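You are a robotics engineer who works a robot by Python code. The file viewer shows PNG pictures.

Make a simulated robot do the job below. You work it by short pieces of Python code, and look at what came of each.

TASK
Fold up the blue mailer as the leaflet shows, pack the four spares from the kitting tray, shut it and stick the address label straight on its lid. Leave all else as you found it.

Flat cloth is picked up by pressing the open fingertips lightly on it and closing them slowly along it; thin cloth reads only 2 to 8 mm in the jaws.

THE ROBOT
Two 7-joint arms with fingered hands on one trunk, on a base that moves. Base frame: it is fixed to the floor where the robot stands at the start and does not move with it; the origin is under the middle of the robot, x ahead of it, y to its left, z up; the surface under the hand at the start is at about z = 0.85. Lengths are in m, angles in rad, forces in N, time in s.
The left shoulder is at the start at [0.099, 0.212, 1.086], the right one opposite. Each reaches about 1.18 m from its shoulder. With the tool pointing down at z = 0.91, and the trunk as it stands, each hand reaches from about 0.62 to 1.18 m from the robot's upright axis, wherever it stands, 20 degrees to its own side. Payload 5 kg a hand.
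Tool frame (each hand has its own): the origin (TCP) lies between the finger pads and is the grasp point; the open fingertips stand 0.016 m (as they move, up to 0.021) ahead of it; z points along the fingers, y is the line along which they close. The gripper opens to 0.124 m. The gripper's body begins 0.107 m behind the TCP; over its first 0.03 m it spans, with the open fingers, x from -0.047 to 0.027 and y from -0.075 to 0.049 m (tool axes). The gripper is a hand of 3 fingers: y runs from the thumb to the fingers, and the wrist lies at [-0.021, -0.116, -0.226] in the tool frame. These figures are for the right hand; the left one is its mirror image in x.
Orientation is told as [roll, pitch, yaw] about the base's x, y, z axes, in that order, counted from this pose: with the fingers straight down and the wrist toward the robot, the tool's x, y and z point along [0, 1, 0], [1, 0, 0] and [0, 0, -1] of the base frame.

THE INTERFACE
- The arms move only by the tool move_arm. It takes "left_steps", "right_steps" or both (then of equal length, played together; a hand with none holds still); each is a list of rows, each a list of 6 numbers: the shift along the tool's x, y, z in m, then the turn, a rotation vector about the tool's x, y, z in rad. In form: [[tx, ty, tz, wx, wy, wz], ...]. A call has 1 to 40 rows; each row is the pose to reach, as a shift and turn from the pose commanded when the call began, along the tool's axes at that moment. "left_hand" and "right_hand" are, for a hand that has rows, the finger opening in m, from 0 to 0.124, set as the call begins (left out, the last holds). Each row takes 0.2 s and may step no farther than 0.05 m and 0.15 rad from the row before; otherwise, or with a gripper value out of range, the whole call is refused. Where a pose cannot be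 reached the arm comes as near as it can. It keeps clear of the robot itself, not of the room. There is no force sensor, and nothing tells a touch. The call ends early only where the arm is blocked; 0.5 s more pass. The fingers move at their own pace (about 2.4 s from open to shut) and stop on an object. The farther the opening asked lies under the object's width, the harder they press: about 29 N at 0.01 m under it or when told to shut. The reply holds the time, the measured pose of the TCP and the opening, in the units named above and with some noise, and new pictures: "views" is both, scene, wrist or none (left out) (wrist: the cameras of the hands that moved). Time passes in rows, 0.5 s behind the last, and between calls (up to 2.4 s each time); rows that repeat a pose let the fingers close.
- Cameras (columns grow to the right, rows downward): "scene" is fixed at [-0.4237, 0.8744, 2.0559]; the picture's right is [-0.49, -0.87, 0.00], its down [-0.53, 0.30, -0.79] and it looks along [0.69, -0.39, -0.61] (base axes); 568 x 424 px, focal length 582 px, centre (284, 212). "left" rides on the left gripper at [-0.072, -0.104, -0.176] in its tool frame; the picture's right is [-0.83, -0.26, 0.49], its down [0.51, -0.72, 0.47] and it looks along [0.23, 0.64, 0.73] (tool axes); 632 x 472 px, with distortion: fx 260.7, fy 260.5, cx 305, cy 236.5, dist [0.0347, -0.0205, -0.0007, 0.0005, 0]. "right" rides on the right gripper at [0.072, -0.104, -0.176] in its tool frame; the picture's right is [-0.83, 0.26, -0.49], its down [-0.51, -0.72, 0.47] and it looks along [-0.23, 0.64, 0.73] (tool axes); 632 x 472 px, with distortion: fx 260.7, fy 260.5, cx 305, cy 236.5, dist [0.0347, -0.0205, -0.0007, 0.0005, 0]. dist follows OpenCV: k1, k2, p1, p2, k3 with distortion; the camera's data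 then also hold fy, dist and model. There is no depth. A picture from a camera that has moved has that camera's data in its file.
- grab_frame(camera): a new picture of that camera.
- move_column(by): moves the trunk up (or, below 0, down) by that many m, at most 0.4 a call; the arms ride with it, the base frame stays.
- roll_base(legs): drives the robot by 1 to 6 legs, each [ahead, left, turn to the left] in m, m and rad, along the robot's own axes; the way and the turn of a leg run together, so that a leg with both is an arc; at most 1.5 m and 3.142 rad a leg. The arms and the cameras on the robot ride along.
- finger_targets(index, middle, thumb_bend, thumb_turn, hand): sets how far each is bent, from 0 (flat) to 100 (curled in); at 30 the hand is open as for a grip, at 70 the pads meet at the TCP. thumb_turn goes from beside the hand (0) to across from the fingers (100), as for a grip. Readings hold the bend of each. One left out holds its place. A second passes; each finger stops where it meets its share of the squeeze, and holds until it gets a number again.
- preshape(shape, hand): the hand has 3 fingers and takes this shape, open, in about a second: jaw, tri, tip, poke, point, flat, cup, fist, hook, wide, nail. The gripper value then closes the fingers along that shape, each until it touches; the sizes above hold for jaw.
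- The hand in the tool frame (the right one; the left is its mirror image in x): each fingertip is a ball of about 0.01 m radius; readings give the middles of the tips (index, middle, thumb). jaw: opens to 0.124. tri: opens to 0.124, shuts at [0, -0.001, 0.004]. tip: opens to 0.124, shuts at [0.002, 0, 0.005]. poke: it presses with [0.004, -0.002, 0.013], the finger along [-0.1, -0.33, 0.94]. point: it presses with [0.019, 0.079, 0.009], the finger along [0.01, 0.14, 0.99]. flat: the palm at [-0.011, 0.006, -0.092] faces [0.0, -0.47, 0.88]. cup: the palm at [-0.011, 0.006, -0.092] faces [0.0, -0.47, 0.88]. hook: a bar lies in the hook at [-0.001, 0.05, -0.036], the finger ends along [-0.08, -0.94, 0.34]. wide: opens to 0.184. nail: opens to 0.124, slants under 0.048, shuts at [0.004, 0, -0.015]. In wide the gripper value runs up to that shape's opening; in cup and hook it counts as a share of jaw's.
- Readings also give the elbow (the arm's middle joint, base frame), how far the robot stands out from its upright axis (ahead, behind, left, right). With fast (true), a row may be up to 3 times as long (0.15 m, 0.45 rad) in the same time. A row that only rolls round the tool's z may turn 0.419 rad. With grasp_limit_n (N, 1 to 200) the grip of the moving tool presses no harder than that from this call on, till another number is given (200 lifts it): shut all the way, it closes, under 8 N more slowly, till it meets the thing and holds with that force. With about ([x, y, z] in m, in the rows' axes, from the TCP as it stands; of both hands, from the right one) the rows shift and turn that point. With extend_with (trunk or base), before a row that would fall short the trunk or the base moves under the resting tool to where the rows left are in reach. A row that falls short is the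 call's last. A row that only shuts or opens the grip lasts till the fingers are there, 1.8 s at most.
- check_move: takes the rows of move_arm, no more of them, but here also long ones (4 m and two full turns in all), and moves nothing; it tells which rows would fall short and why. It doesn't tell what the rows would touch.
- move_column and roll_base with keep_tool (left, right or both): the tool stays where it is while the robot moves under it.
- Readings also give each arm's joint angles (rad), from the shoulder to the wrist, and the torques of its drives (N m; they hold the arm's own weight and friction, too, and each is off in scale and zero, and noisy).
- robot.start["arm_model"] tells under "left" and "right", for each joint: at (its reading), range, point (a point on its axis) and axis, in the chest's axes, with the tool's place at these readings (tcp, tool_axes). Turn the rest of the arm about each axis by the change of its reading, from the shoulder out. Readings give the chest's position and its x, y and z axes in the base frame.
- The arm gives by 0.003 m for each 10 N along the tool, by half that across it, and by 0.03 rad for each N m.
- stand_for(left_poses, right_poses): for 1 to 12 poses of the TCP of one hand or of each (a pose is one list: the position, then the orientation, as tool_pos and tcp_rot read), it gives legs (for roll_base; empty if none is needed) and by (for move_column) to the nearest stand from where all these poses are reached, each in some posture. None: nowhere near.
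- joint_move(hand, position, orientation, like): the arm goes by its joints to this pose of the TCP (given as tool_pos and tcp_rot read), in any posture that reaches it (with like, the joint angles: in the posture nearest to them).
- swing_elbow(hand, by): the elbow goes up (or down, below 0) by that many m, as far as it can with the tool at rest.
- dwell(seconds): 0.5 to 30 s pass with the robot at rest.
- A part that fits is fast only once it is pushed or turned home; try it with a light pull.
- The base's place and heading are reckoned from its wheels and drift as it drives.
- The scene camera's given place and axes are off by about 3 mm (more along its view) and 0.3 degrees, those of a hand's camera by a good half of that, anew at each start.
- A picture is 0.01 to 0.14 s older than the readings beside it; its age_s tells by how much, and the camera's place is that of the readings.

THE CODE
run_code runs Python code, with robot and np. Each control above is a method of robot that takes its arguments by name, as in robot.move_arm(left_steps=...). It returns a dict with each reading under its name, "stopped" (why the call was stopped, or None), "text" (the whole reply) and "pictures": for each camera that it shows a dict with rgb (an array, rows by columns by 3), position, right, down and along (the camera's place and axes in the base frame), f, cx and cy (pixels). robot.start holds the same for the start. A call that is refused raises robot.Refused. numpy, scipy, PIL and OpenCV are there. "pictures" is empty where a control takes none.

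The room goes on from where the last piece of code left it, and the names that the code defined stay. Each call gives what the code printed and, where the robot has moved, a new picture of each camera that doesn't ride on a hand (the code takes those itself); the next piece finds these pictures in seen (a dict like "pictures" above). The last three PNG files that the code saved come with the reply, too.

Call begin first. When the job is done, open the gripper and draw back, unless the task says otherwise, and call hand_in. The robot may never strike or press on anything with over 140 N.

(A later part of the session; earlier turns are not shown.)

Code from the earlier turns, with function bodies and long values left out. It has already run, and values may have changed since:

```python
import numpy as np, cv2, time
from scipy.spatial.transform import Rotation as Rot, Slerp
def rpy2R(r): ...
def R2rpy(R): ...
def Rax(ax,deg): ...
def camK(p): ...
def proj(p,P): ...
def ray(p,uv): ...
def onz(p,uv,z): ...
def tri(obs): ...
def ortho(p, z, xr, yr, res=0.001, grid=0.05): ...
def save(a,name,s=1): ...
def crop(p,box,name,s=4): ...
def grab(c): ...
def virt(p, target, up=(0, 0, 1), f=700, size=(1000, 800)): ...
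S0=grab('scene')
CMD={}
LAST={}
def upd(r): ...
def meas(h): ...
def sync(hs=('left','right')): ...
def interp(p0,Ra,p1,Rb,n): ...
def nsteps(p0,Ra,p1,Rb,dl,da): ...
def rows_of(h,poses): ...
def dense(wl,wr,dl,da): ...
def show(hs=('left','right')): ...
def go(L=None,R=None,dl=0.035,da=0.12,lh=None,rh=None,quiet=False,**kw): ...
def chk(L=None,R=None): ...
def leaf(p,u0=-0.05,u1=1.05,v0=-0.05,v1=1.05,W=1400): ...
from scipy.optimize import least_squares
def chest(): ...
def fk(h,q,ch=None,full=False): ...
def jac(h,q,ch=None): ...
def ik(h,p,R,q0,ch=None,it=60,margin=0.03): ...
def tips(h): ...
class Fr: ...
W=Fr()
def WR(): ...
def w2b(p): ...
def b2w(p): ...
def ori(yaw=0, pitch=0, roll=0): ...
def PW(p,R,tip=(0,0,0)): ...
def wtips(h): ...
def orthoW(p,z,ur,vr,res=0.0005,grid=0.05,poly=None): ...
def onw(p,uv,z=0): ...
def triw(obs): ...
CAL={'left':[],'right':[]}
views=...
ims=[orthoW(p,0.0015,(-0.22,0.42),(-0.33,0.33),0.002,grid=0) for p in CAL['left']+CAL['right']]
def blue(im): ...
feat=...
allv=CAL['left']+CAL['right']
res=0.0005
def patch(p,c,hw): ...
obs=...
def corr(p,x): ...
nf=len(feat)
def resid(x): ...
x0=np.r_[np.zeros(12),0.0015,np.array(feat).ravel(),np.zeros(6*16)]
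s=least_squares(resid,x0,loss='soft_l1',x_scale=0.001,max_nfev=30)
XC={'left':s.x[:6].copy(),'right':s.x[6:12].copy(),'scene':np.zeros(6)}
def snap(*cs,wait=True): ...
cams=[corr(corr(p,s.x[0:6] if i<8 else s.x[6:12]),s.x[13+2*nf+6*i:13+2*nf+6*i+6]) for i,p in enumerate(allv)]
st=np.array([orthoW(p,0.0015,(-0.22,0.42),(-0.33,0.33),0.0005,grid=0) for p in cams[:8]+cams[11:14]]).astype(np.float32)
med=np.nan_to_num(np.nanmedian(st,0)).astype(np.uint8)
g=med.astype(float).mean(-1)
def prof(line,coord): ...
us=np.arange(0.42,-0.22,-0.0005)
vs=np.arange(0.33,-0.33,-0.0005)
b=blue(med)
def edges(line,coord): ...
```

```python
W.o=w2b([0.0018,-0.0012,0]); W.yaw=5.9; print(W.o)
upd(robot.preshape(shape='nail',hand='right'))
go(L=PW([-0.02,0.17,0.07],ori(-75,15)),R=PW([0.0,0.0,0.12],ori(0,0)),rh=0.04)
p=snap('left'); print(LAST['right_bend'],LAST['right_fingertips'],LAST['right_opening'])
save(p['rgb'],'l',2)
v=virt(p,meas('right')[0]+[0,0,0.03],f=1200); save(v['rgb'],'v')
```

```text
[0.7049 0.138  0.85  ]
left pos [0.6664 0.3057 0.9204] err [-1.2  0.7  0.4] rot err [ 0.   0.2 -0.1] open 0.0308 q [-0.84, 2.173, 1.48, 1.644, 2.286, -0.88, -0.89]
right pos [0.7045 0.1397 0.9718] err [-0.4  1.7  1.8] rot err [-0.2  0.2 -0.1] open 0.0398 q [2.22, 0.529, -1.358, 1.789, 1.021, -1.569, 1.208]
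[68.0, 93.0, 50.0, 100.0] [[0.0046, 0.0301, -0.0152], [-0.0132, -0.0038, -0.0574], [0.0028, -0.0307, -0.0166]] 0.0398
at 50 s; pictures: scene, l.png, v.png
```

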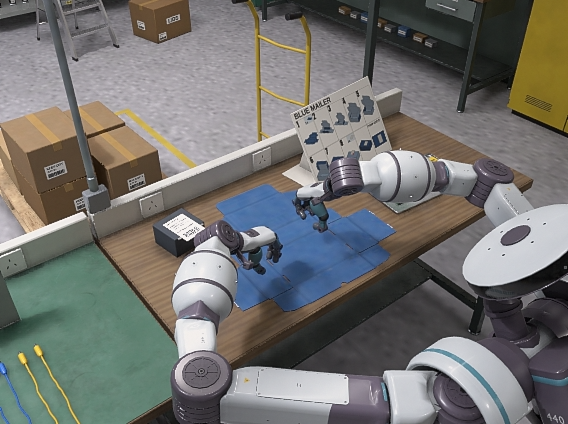

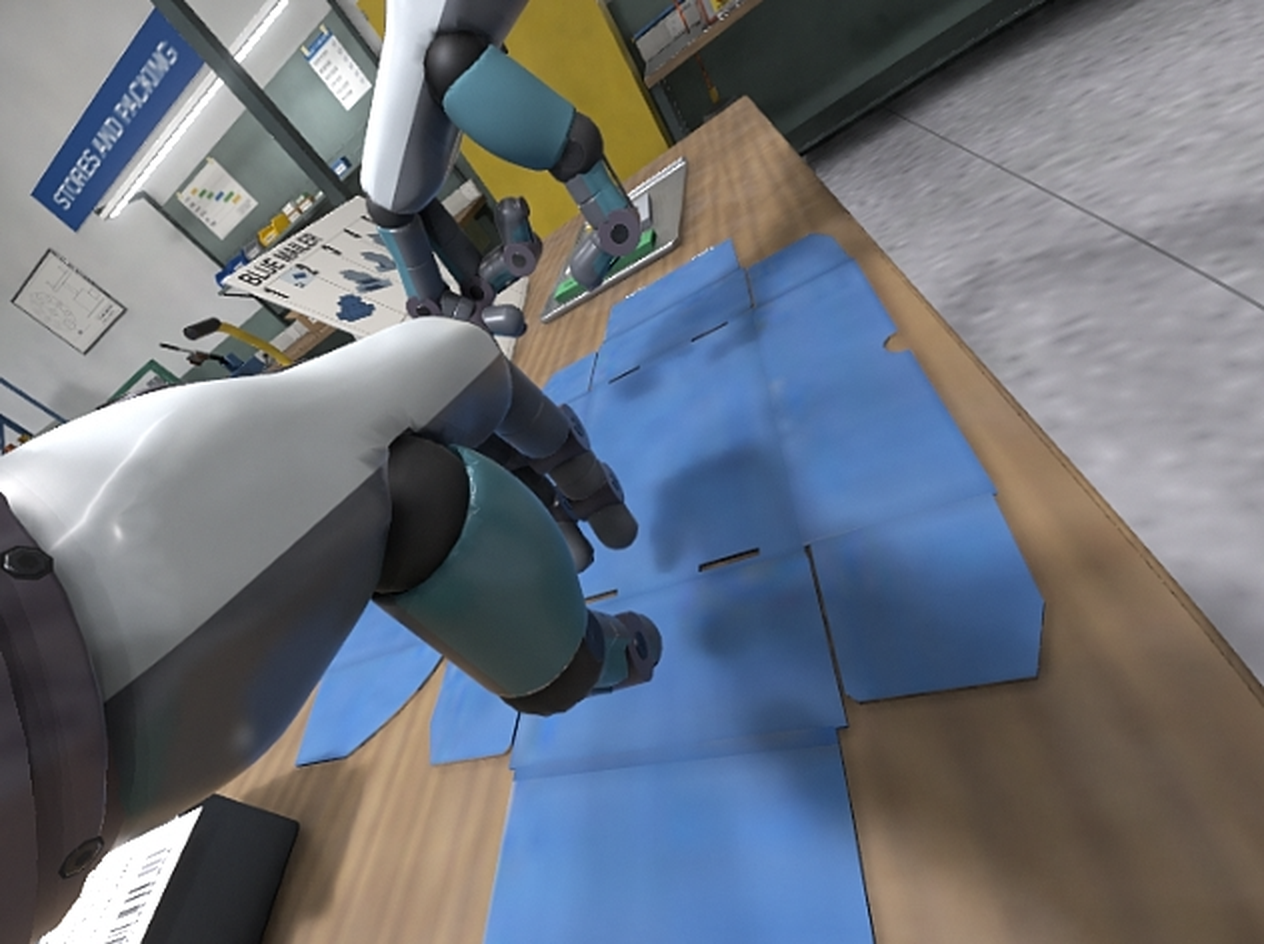

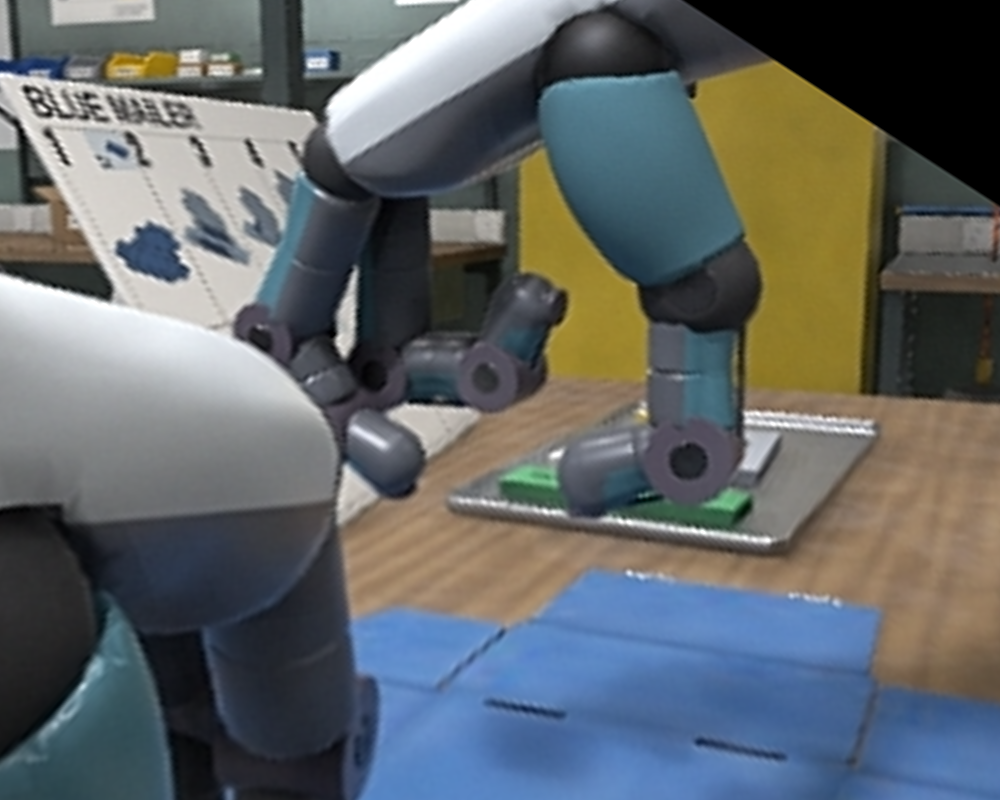

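```python
def force(h,t0):
    J,_,_=jac(h,LAST[h+'_joint angles']); dt=np.array(LAST[h+'_joint torques'])-t0
    return WR().T@np.linalg.lstsq(J[:3].T,dt,rcond=None)[0]
def tq(h): return np.array(LAST[h+'_joint torques'])
go(L=PW([-0.12,0.20,0.10],ori(0,0)),quiet=True)
upd(robot.preshape(shape='jaw',hand='right'))
go(R=[PW([0.03,-0.065,0.10],ori(80,0)),PW([0.03,-0.065,0.035],ori(80,0))],rh=0.07)
go(R=PW([0.03,-0.065,0.026],ori(80,0)),quiet=True)
t0=tq('right')
for z in (0.022,0.019,0.017,0.015,0.013):
    go(R=PW([0.03,-0.065,z],ori(80,0)),quiet=True)
    print(z,b2w(meas('right')[0]),wtips('right')[:,2],force('right',t0),LAST['right_bend'],LAST['right_opening'])
```

```text
right pos [0.7414 0.0811 0.8862] err [-0.   4.7  1.2] rot err [-0.2 -0.1  0.1] open 0.0688 q [2.002, 0.609, -1.192, 1.436, 1.74, -1.276, -0.63]
0.022 [ 0.0306 -0.0621  0.0224] [0.0165 0.0169 0.0198] [-1.2509 -2.9664  1.7808] [47.0, 48.0, 49.0, 100.0] 0.0688
0.019 [ 0.0312 -0.0628  0.0197] [0.0138 0.0142 0.0171] [ 1.7941 -0.1023 -1.2335] [47.0, 48.0, 49.0, 100.0] 0.0688
0.017 [ 0.0309 -0.0627  0.0195] [0.0137 0.0141 0.0168] [ 0.8209 -0.4823 -3.9743] [47.0, 48.0, 49.0, 100.0] 0.0689
0.015 [ 0.0315 -0.0631  0.0192] [0.0138 0.0148 0.0163] [ 1.8524  0.5146 -7.2348] [47.0, 48.0, 48.0, 100.0] 0.0694
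0.013 [ 0.0313 -0.0628  0.0197] [0.0142 0.0156 0.0163] [ -1.5641   0.6746 -10.1714] [48.0, 48.0, 46.0, 100.0] 0.0711
at 61 s; pictures: scene
```

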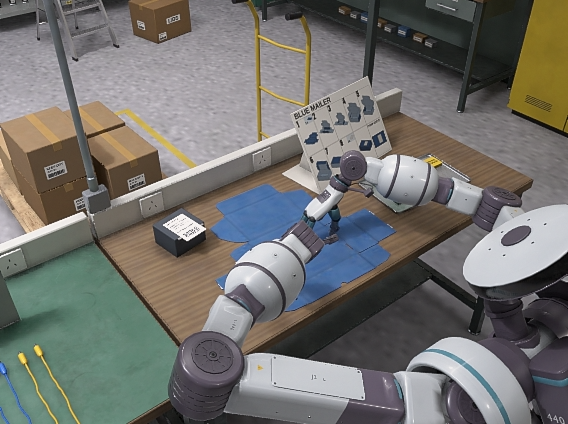

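```python
upd(robot.preshape(shape='nail',hand='left'))
go(L=PW([-0.14,0.08,0.07],ori(0,-3)),lh=0.04,quiet=True)
upd(robot.dwell(seconds=1.0))
print(LAST['left_bend'],LAST['left_fingertips'])
upd(robot.finger_targets(index=95,middle=95,hand='left'))
print(LAST['left_bend'],LAST['left_fingertips'])
TN={'left':np.array(LAST['left_fingertips'][2])}
Rn=ori(0,-3)
go(L=PW([-0.178,0.08,0.022],Rn,TN['left']))
t0=tq('left')
for z in (0.016,0.014,0.012,0.010,0.008):
    go(L=PW([-0.178,0.08,z],Rn,TN['left']),quiet=True)
    print(z,wtips('left')[2],force('left',t0),LAST['left_bend'])
    if wtips('left')[2][2]-z>0.0025: break
p=snap('left'); save(p['rgb'],'l',2)
```

```text
[68.0, 93.0, 50.0, 100.0] [[-0.0031, 0.0296, -0.0155], [0.0126, -0.0041, -0.0568], [-0.0029, -0.0315, -0.0173]]
[85.0, 95.0, 50.0, 100.0] [[-0.0094, -0.005, -0.0366], [0.0143, -0.0138, -0.0593], [-0.0029, -0.0315, -0.0173]]
left pos [0.5471 0.2035 0.8521] err [-2.6 -1.8 -1. ] rot err [ 0.  -0.3  0.2] open 0.0315 q [-0.525, 2.412, 1.091, 2.234, 1.065, -1.203, 1.632]
0.016 [-0.1802  0.0787  0.0164] [-0.6769 -1.0143 -0.405 ] [95.0, 95.0, 50.0, 100.0]
0.014 [-0.1803  0.0793  0.0141] [-0.6387 -0.6074  0.0889] [95.0, 95.0, 50.0, 100.0]
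0.012 [-0.1796  0.0781  0.0129] [ 0.2275 -2.1545 -0.7358] [95.0, 95.0, 50.0, 100.0]
0.01 [-0.1792  0.081   0.0121] [ 1.0324 -1.7033 -2.2904] [95.0, 95.0, 50.0, 100.0]
0.008 [-0.1789  0.081   0.0116] [ 2.58   -2.2037 -7.0269] [95.0, 95.0, 50.0, 100.0]
at 72 s; pictures: scene, l.png
```

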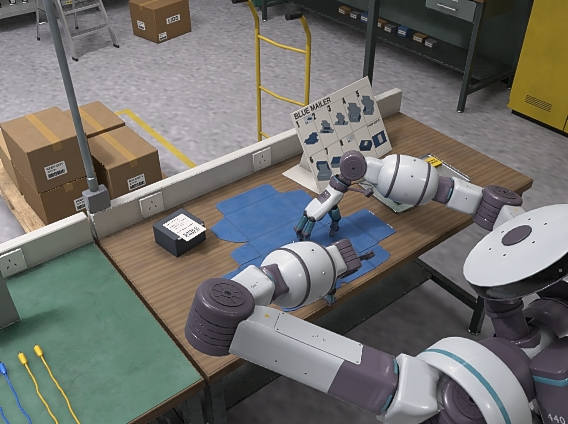

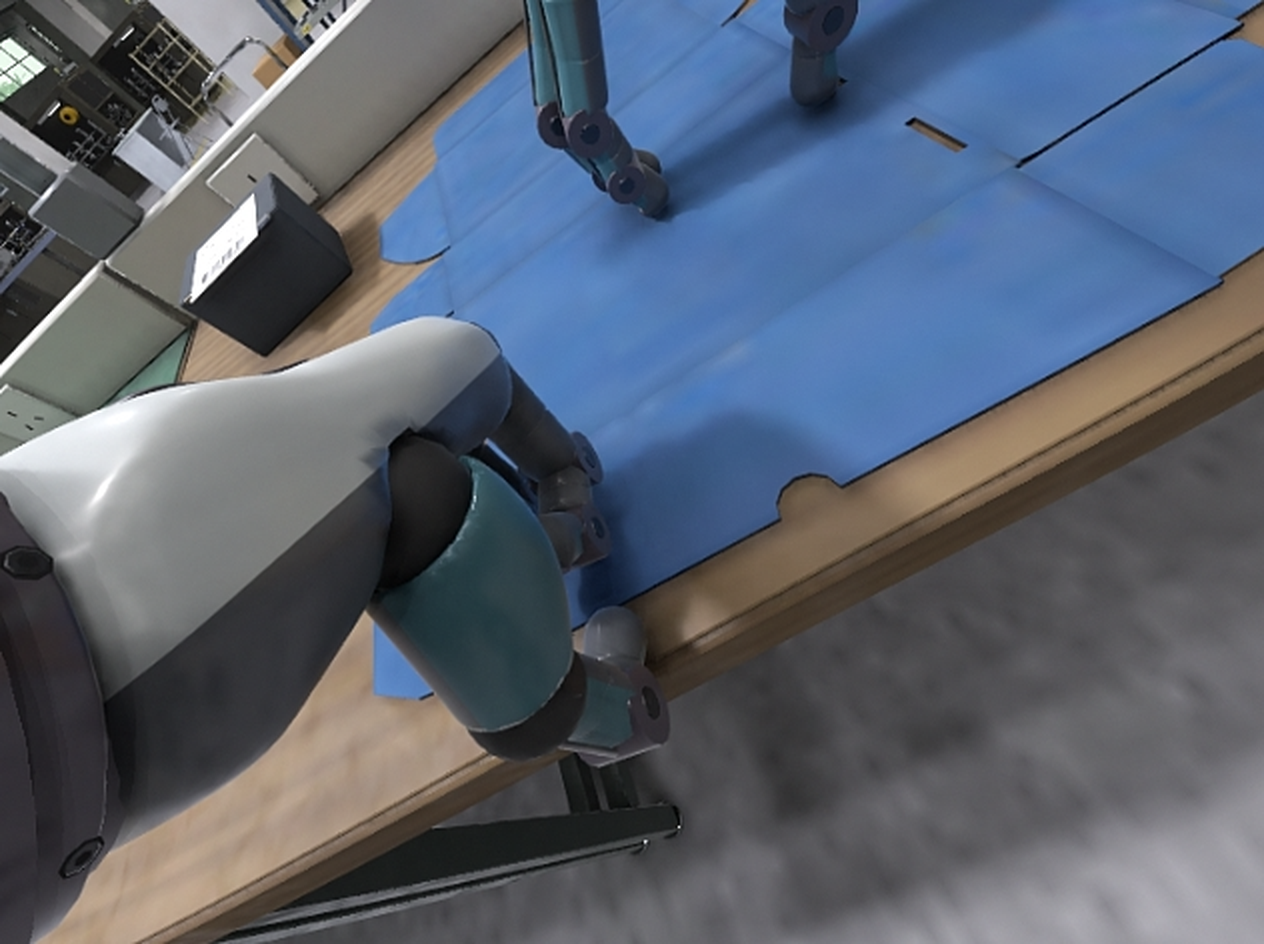

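```python
ims=[]
for u in (-0.174,-0.170,-0.167,-0.164,-0.161):
    go(L=PW([u,0.08,0.0095],Rn,TN['left']),quiet=True)
    p=snap('left'); F=force('left',t0)
    print(u,wtips('left')[2],F,LAST['left_bend'])
    ims.append(cv2.resize(p['rgb'][200:380,240:480],None,fx=2,fy=2,interpolation=cv2.INTER_CUBIC))
    if F[0]>10: break
while len(ims)<6: ims.append(ims[0]*0)
save(np.vstack([np.hstack(ims[:3]),np.hstack(ims[3:])]),'seq')
save(snap('right',wait=False)['rgb'],'r',2)
```

```text
-0.174 [-0.1742  0.0796  0.0111] [ 0.4689 -1.228  -3.9311] [95.0, 95.0, 50.0, 100.0]
-0.17 [-0.1711  0.0802  0.0128] [ 2.183  -0.6923 -3.7976] [95.0, 95.0, 50.0, 100.0]
-0.167 [-0.1695  0.0814  0.0113] [ 5.9    -1.6247 -5.2679] [95.0, 95.0, 49.0, 100.0]
-0.164 [-0.1658  0.0804  0.0118] [ 5.7996 -3.0674 -6.134 ] [95.0, 95.0, 49.0, 100.0]
-0.161 [-0.1642  0.0793  0.01  ] [ 6.0338 -1.9665 -4.5504] [95.0, 95.0, 48.0, 100.0]
at 77 s; pictures: scene, seq.png, r.png
```

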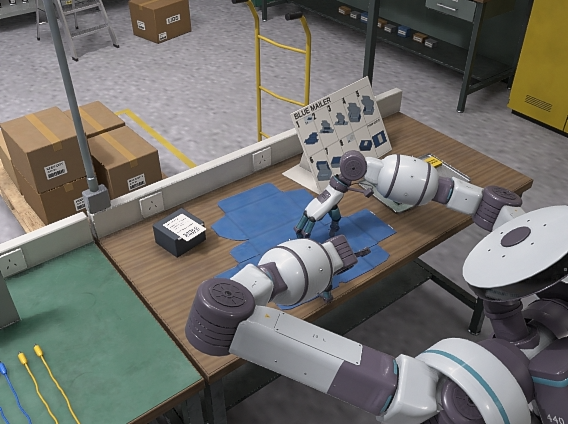

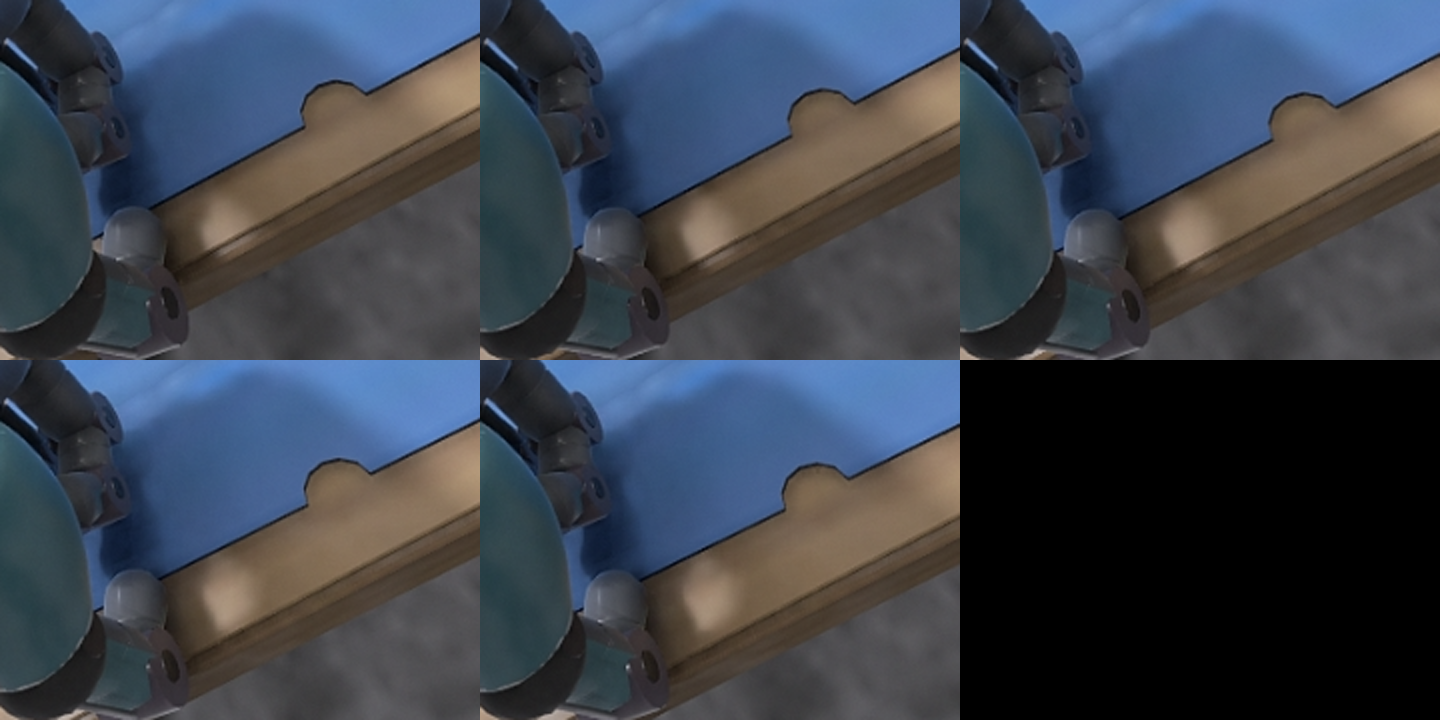

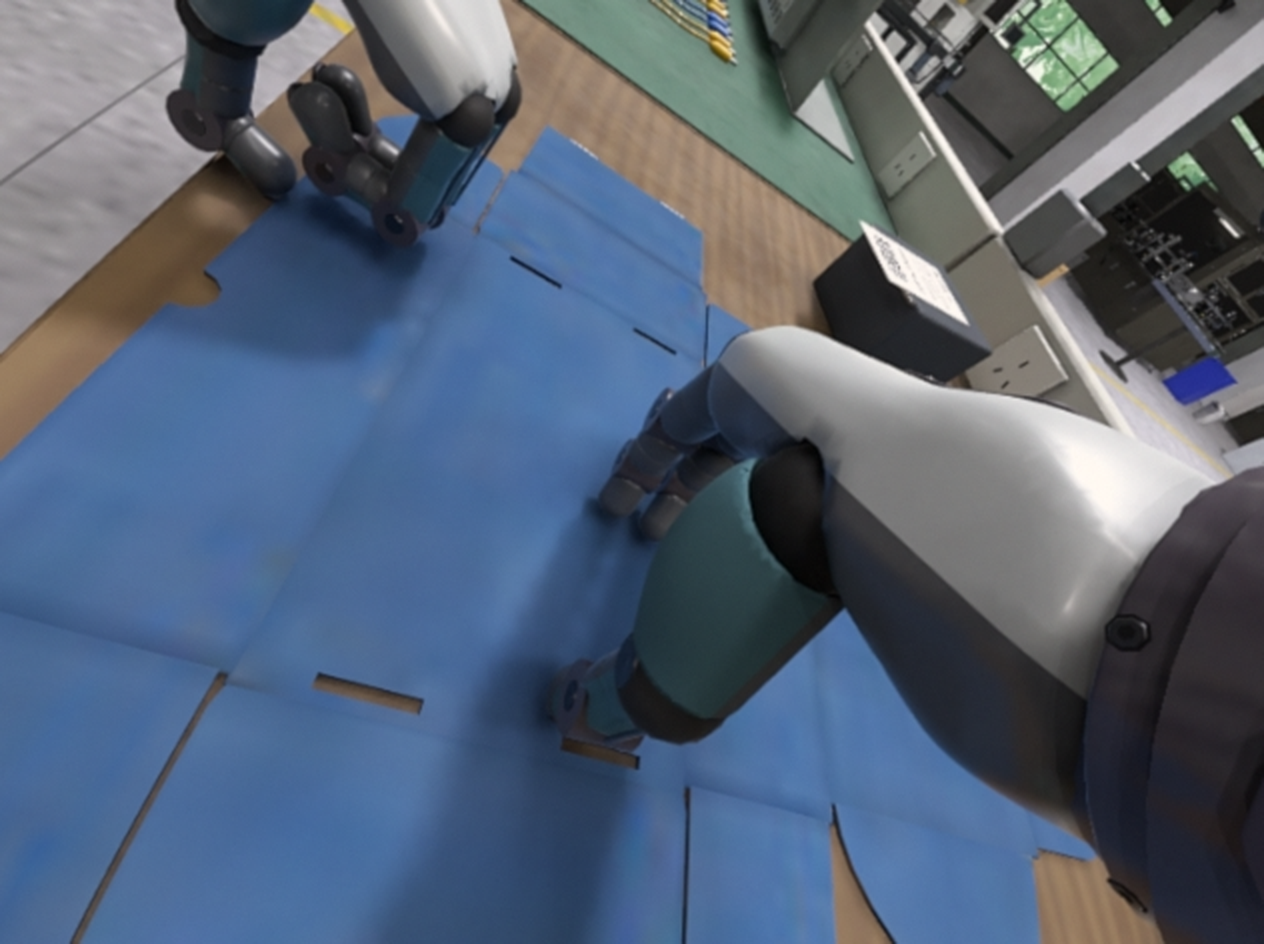

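```python
ims=[]
for u,z in ((-0.161,0.014),(-0.161,0.020),(-0.160,0.028)):
    go(L=PW([u,0.08,z],Rn,TN['left']),quiet=True)
    p,q=snap('left','right'); F=force('left',t0)
    print(u,wtips('left')[2],F,LAST['left_bend'])
    ims.append(np.vstack([cv2.resize(p['rgb'][200:380,240:480],None,fx=2,fy=2,interpolation=cv2.INTER_CUBIC),cv2.resize(q['rgb'][20:200,20:260],None,fx=2,fy=2,interpolation=cv2.INTER_CUBIC)]))
save(np.hstack(ims),'seq')
```

```text
-0.161 [-0.1634  0.0803  0.011 ] [ 3.335  -1.3089  1.0574] [95.0, 95.0, 49.0, 100.0]
-0.161 [-0.1615  0.0793  0.0197] [ 1.3323 -1.7535 -0.6072] [95.0, 95.0, 50.0, 100.0]
-0.16 [-0.1591  0.081   0.0266] [ 0.7652 -2.3406 -0.6263] [95.0, 95.0, 50.0, 100.0]
at 80 s; pictures: scene, seq.png
```

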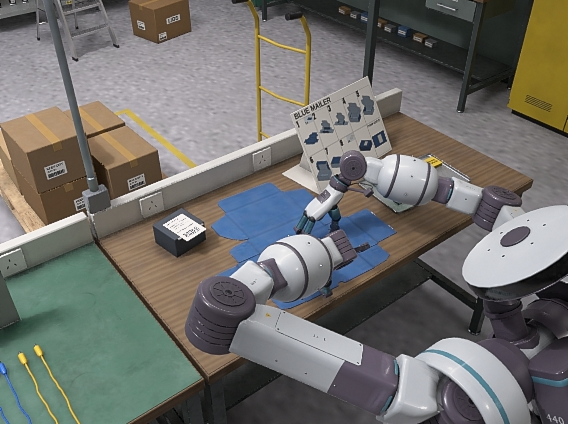

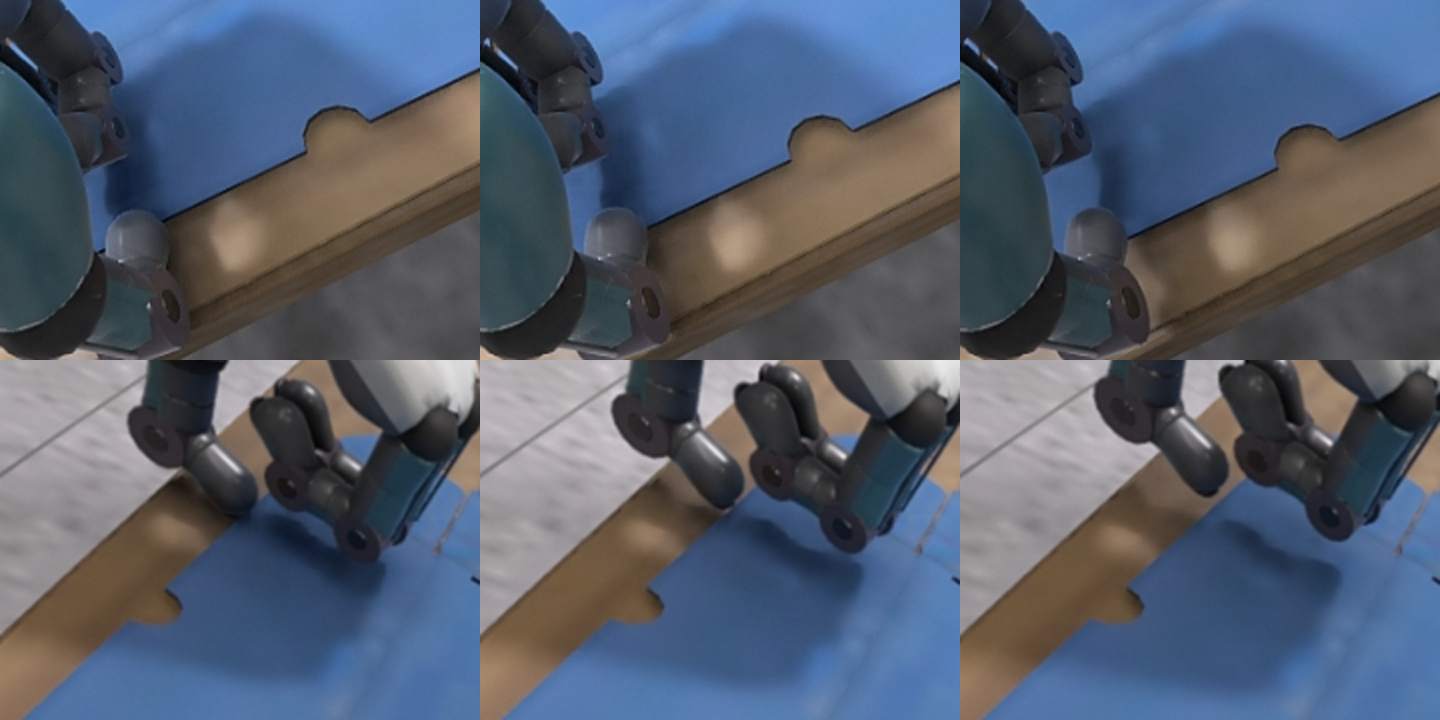

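```python
src = r'''
def hingeT(pt,ax,deg):
    R=Rax(ax,deg); T=np.eye(4); T[:3,:3]=R; T[:3,3]=np.array(pt)-R@np.array(pt); return T
ZB=0.001
PAN={}
def addp(n,par,pt,ax,poly): PAN[n]=(par,None if pt is None else [pt[0],pt[1],ZB],ax,np.c_[np.array(poly,float),np.full(len(poly),ZB)])
addp('base',None,None,None,[(-.081,-.128),(-.081,.128),(.081,.128),(.081,-.128)])
addp('F','base',(-.081,0),[0,1,0],[(-.081,-.124),(-.162,-.124),(-.162,-.011),(-.151,0),(-.162,.011),(-.162,.124),(-.081,.124)])
addp('B','base',(.081,0),[0,-1,0],[(.081,-.124),(.162,-.124),(.162,.124),(.081,.124)])
addp('lid','B',(.162,0),[0,-1,0],[(.162,-.116),(.3215,-.116),(.3215,.116),(.162,.116)])
addp('tuck','lid',(.3215,0),[0,-1,0],[(.3215,-.112),(.383,-.112),(.395,-.1),(.395,.1),(.383,.112),(.3215,.112)])
for sn,sg in (('L',1),('R',-1)):
    m=lambda P:[(a,b*sg) for a,b in P]
    addp('w'+sn,'lid',(0,.116*sg),[sg,0,0],m([(.164,.116),(.172,.138),(.19,.16),(.23,.188),(.289,.188),(.313,.116)]))
    addp('eF'+sn,'F',(0,.124*sg),[sg,0,0],m([(-.084,.124),(-.084,.2015),(-.145,.2015),(-.157,.178),(-.160,.124)]))
    addp('eB'+sn,'B',(0,.124*sg),[sg,0,0],m([(.084,.124),(.084,.2015),(.145,.2015),(.157,.178),(.160,.124)]))
    addp('s'+sn,'base',(0,.128*sg),[sg,0,0],m([(-.082,.128),(-.082,.208),(.082,.208),(.082,.128)]))
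    addp('t'+sn,'s'+sn,(0,.208*sg),[sg,0,0],m([(-.078,.208),(-.078,.214),(.078,.214),(.078,.208)]))
    addp('i'+sn,'t'+sn,(0,.214*sg),[sg,0,0],m([(-.078,.214),(-.076,.294),(-.056,.294),(-.056,.2975),(-.03,.2975),(-.03,.294),(.03,.294),(.03,.2975),(.056,.2975),(.056,.294),(.076,.294),(.078,.214)]))
    for k,a in (('a',1),('b',-1)):
        addp('slot'+sn+k,'base',None,None,m([(.027*a,.119),(.06*a,.119),(.06*a,.124),(.027*a,.124)]))
def panT(A):
    T={}
    for n,(par,pt,ax,poly) in PAN.items():
        if par is None:
            T0=np.eye(4); T0[:3,:3]=Rax('z',A.get('yaw',0))@Rax('y',A.get('tilt',0)); T0[:3,3]=[A.get('du',0),A.get('dv',0),A.get('dz',0)]; T[n]=T0
        elif pt is None: T[n]=T[par]
        else: T[n]=T[par]@hingeT(pt,ax,A.get(n,0))
    return T
def ppt(A,n,uv,off=0):
    return (panT(A)[n]@np.array([uv[0],uv[1],ZB+off,1]))[:3]
def overlay(p,A,s=2,only=None,col=(255,255,0)):
    im=np.ascontiguousarray(cv2.resize(p['rgb'],None,fx=s,fy=s,interpolation=cv2.INTER_CUBIC)); ov=im.copy(); T=panT(A)
    for n,(par,pt,ax,poly) in PAN.items():
        if only and n not in only: continue
        P=np.concatenate([np.linspace(poly[i],poly[(i+1)%len(poly)],8) for i in range(len(poly))])
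        P=P@T[n][:3,:3].T+T[n][:3,3]; uv=proj(p,w2b(P))
        for a,b in zip(uv[:-1],uv[1:]):
            if a[0]>-900 and b[0]>-900: cv2.line(ov,tuple(np.round(((a+.5)*s-.5)*8).astype(int).tolist()),tuple(np.round(((b+.5)*s-.5)*8).astype(int).tolist()),col,1,cv2.LINE_AA,3)
    return cv2.addWeighted(im,0.45,ov,0.55,0)
def fitA(A,keys,obs,s=2):
    # obs: (pic, panel, (u,v) on flat blank, pixel in s-times enlarged picture)
    def f(x):
        B=dict(A); B.update({k:(v/1000 if k in('du','dv','dz') else v) for k,v in zip(keys,x)})
        return np.concatenate([proj(p,w2b(ppt(B,n,uv)))-((np.array(px)+.5)/s-.5) for p,n,uv,px in obs])
    r=least_squares(f,[A.get(k,0)*(1000 if k in('du','dv','dz') else 1)+1e-3 for k in keys],diff_step=None)
    B=dict(A); B.update({k:round(float(v/1000 if k in('du','dv','dz') else v),4) for k,v in zip(keys,r.x)})
    print({k:B[k] for k in keys},'res px',np.round(r.fun,1)); return B
def rebase(A):
    W.o=w2b([A.get('du',0),A.get('dv',0),0]); W.yaw+=A.get('yaw',0)
    for k in('du','dv','yaw'): A[k]=0
    print('W',W.o,W.yaw)
'''
open('h5.py','w').write(src); exec(src)
A={}
go(L=[PW([-0.16,0.08,0.06],Rn,TN['left']),PW([-0.08,0.20,0.10],ori(-25,0))],quiet=True)
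pl,pr,ps=snap('left','right','scene')
save(overlay(pl,A),'l');save(overlay(pr,A),'r');save(overlay(ps,A,3)[450:1000,550:1300],'s')
```

```text
at 83 s; pictures: scene, l.png, r.png, s.png
```

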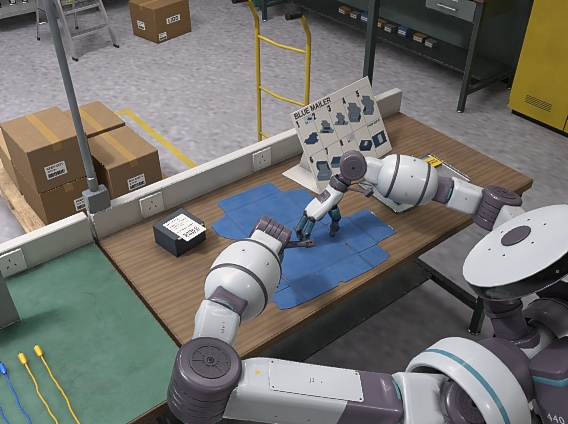

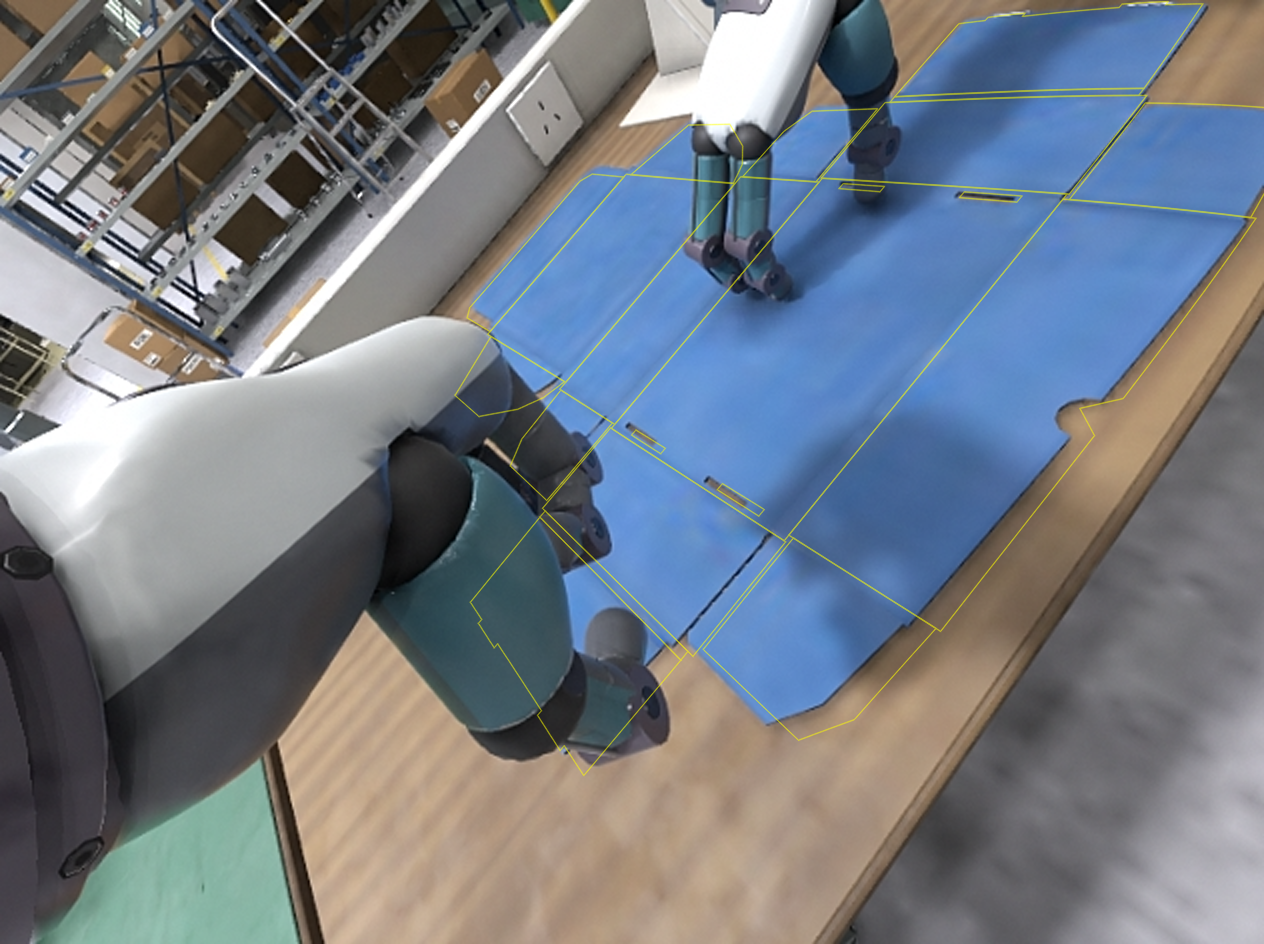

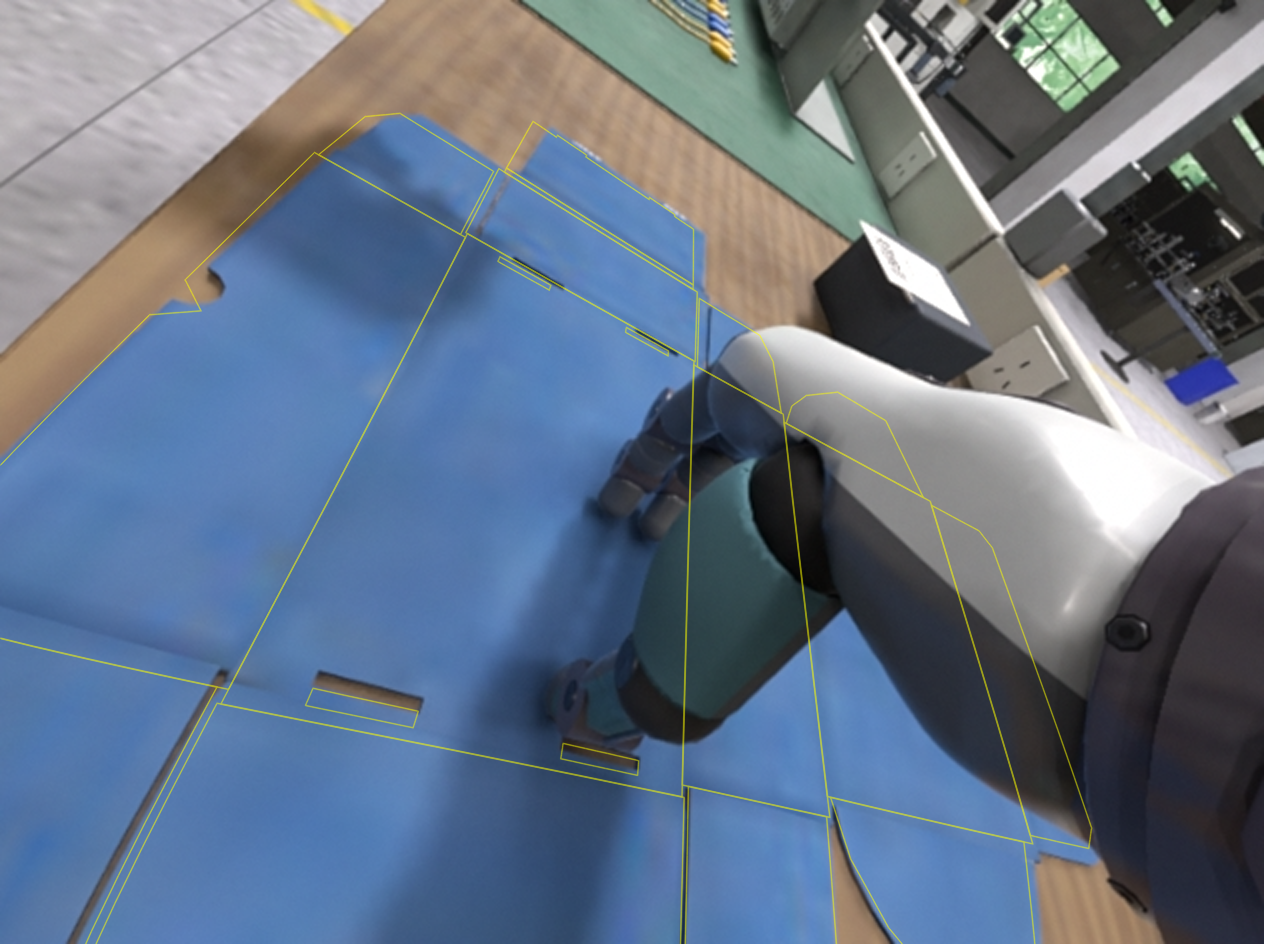

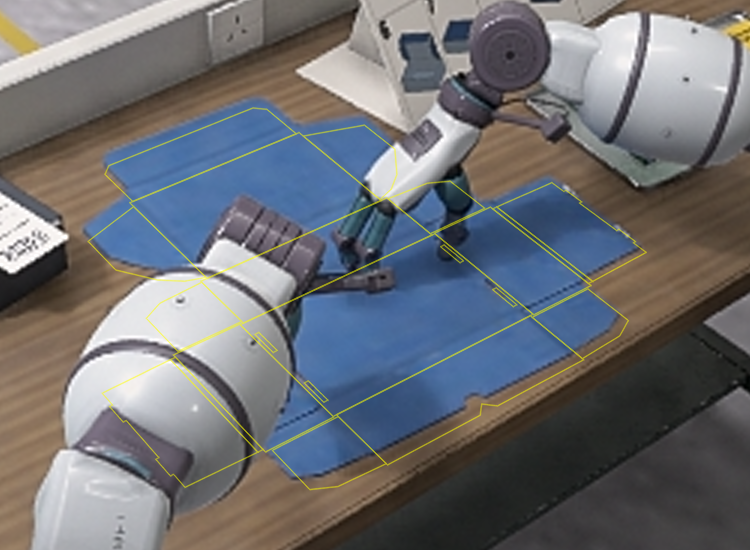

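```python
Wsave=(W.o.copy(),W.yaw)
W.o=np.array([0.703,0.139,0.85]); W.yaw=6.3
so=[]
for c in feat[:21]:
    i=int(round((0.42-c[0])/0.0005)); j=int(round((0.33-c[1])/0.0005))
    if i<50 or j<50 or j>1270: continue
    T=blue(med[i-50:i+50,j-50:j+50]); I=blue(orthoW(S0,0.0015,(c[0]-0.05,c[0]+0.05),(c[1]-0.05,c[1]+0.05),0.0005,grid=0))
    m=cv2.matchTemplate(I,T,cv2.TM_CCOEFF_NORMED); _,mx,_,loc=cv2.minMaxLoc(m)
    if mx>0.9:
        du=-(loc[1]-(m.shape[0]-1)/2)*res; dv=-(loc[0]-(m.shape[1]-1)/2)*res
        so.append((w2b([c[0],c[1],0.0015]),proj(S0,w2b([c[0]+du,c[1]+dv,0.0015]))))
W.o,W.yaw=Wsave
f=lambda x: np.r_[np.concatenate([proj(corr(S0,x),P)-uv for P,uv in so])/0.3,x[:3]/0.006,x[3:]/0.006]
r=least_squares(f,np.zeros(6),loss='soft_l1',x_scale=0.001); XC['scene']=r.x; print(len(so),r.x,np.abs(r.fun[:-6]).mean()*0.3)
A=fitA({},['du','dv','yaw'],[(pl,'base',(-.084,.2015),(686,636)),(pl,'base',(-.145,.2015),(767,724)),(pl,'base',(-.162,.124),(907,626)),(pl,'base',(-.162,-.124),(1246,218)),(pl,'base',(-.076,-.294),(1207,5)),(pr,'base',(-.0435,-.1215),(368,692)),(pr,'base',(-.0435,.1215),(537,272)),(pr,'base',(.0435,.1215),(655,341))])
rebase(A)
print(onw(pl,(1250/2,300/2)),onw(pl,(815/2,935/2)))
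```

```text
19 [ 0.0053 -0.0044 -0.0055 -0.0001 -0.0035  0.0088] 0.12931586459563962
{'du': 0.005, 'dv': 0.0013, 'yaw': -1.8648} res px [-1.4  2.2  1.1  3.   1.7  1.5 -0.2  4.7  0.6  1.   1.5  3.7  1.1  3.1  1.7  3.4]
W [0.7098 0.1398 0.85  ] 4.035200000000001
[-0.1809 -0.0841  0.    ] [-0.2037  0.2442  0.    ]
at 83 s; pictures: none, as the robot has not moved
```

```python
save(overlay(pl,A),'l');save(overlay(pr,A),'r');save(overlay(corr(ps,XC['scene']),A,3)[450:1000,550:1300],'s')
```

```text
at 83 s; pictures: l.png, r.png, s.png
```

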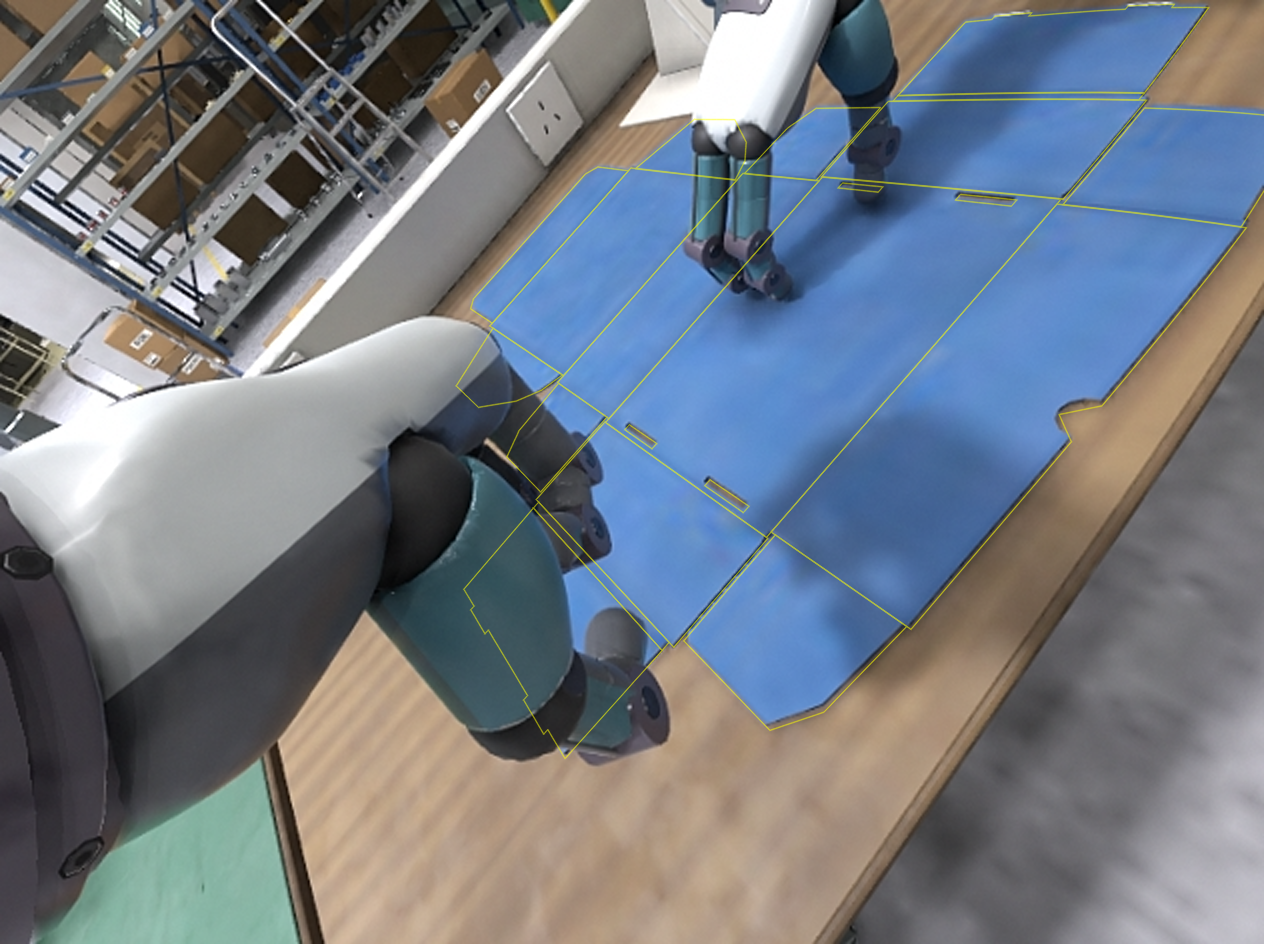

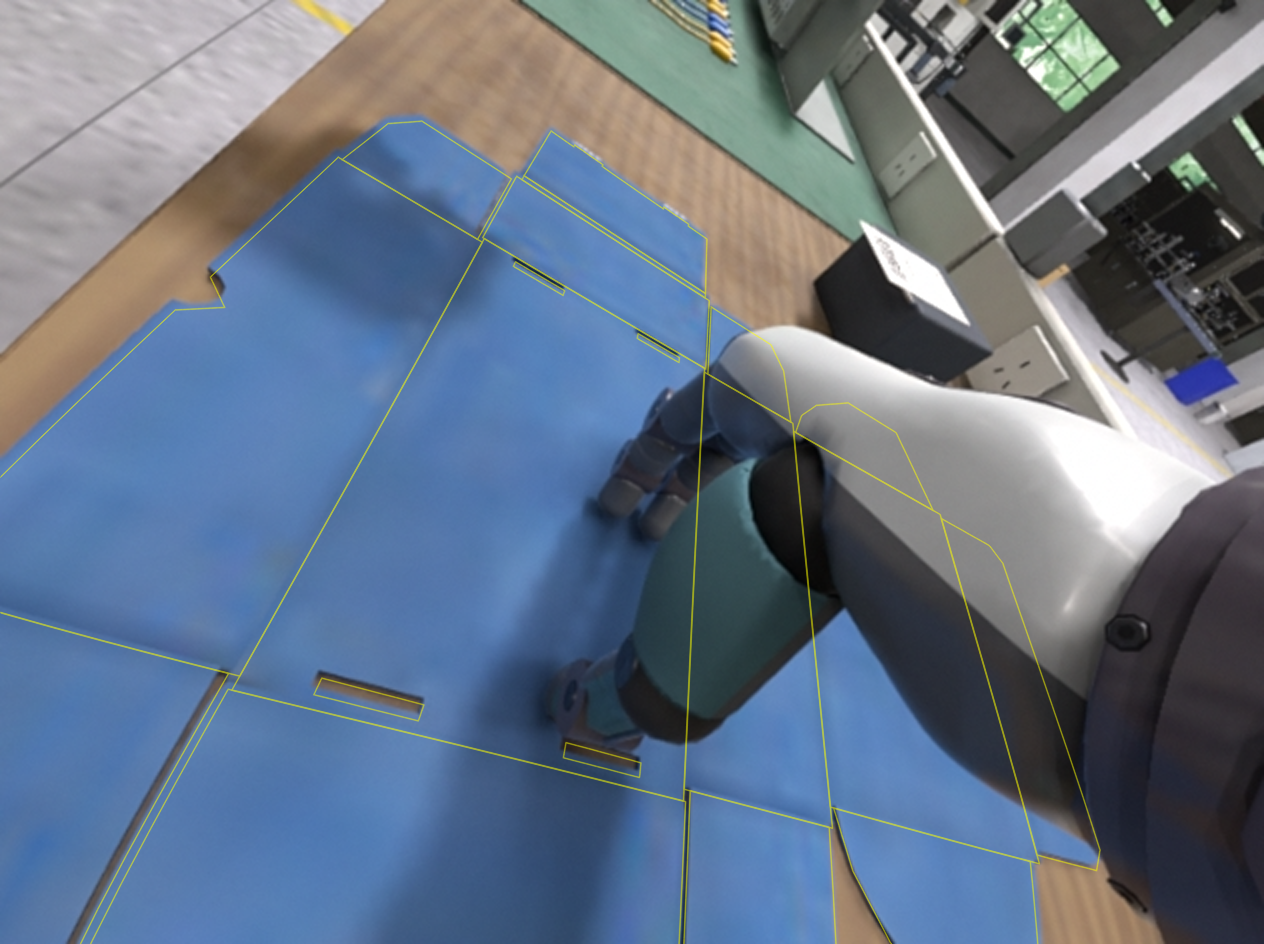

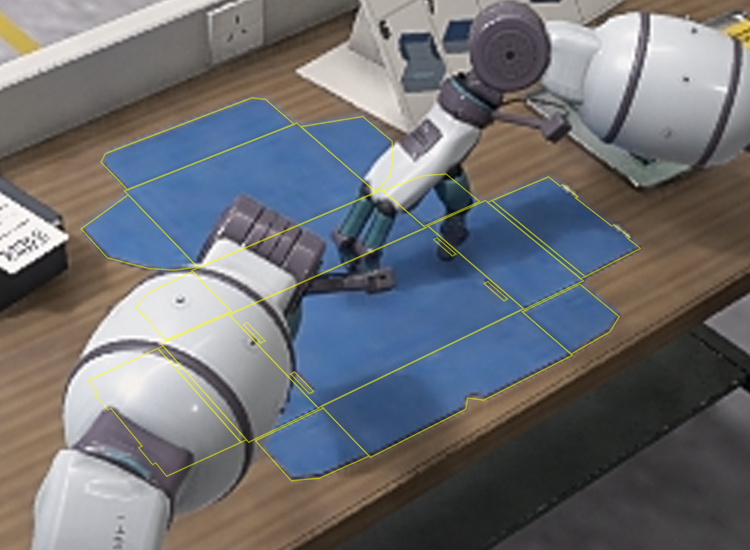

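```python
def snap(*cs,wait=True,n=4):
    if wait: upd(robot.dwell(seconds=0.5))
    out=[]
    for c in cs:
        ps_=[grab(c) for _ in range(n if c!='scene' else 2)]
        p=dict(ps_[0])
        for k in('position','right','down','along'): p[k]=np.mean([q[k] for q in ps_],0)
        p['rgb']=np.mean([q['rgb'] for q in ps_],0).round().astype(np.uint8)
        p=corr(p,XC[c]); p['cam']=c; out.append(p)
    return out if len(out)>1 else out[0]
def moved(h,d=(0,0,0),yaw=0,about=None):
    p,R=CMD[h]; Q=Rax('z',yaw); c=p if about is None else w2b(about)
    return (c+Q@(p-c)+WR()@np.array(d,float),Q@R)
go(R=moved('right',(0,0,0.002)),quiet=True)
go(R=moved('right',(-0.07,0,0),4,about=(0,0,0)),dl=0.008)
pl,pr,ps=snap('left','right','scene')
A.update(du=-0.07,yaw=4)
save(overlay(pl,A),'l');save(overlay(pr,A),'r');save(overlay(ps,A,3)[450:1100,550:1400],'s')
print(LAST['t'])
```

```text
right pos [0.6768 0.0755 0.8689] err [0.8 1.6 3.9] rot err [ 0.1 -0.2 -0.1] open 0.0709 q [1.955, 0.691, -1.197, 1.632, 1.742, -1.244, -0.595]
85.7
at 86 s; pictures: scene, l.png, r.png, s.png
```

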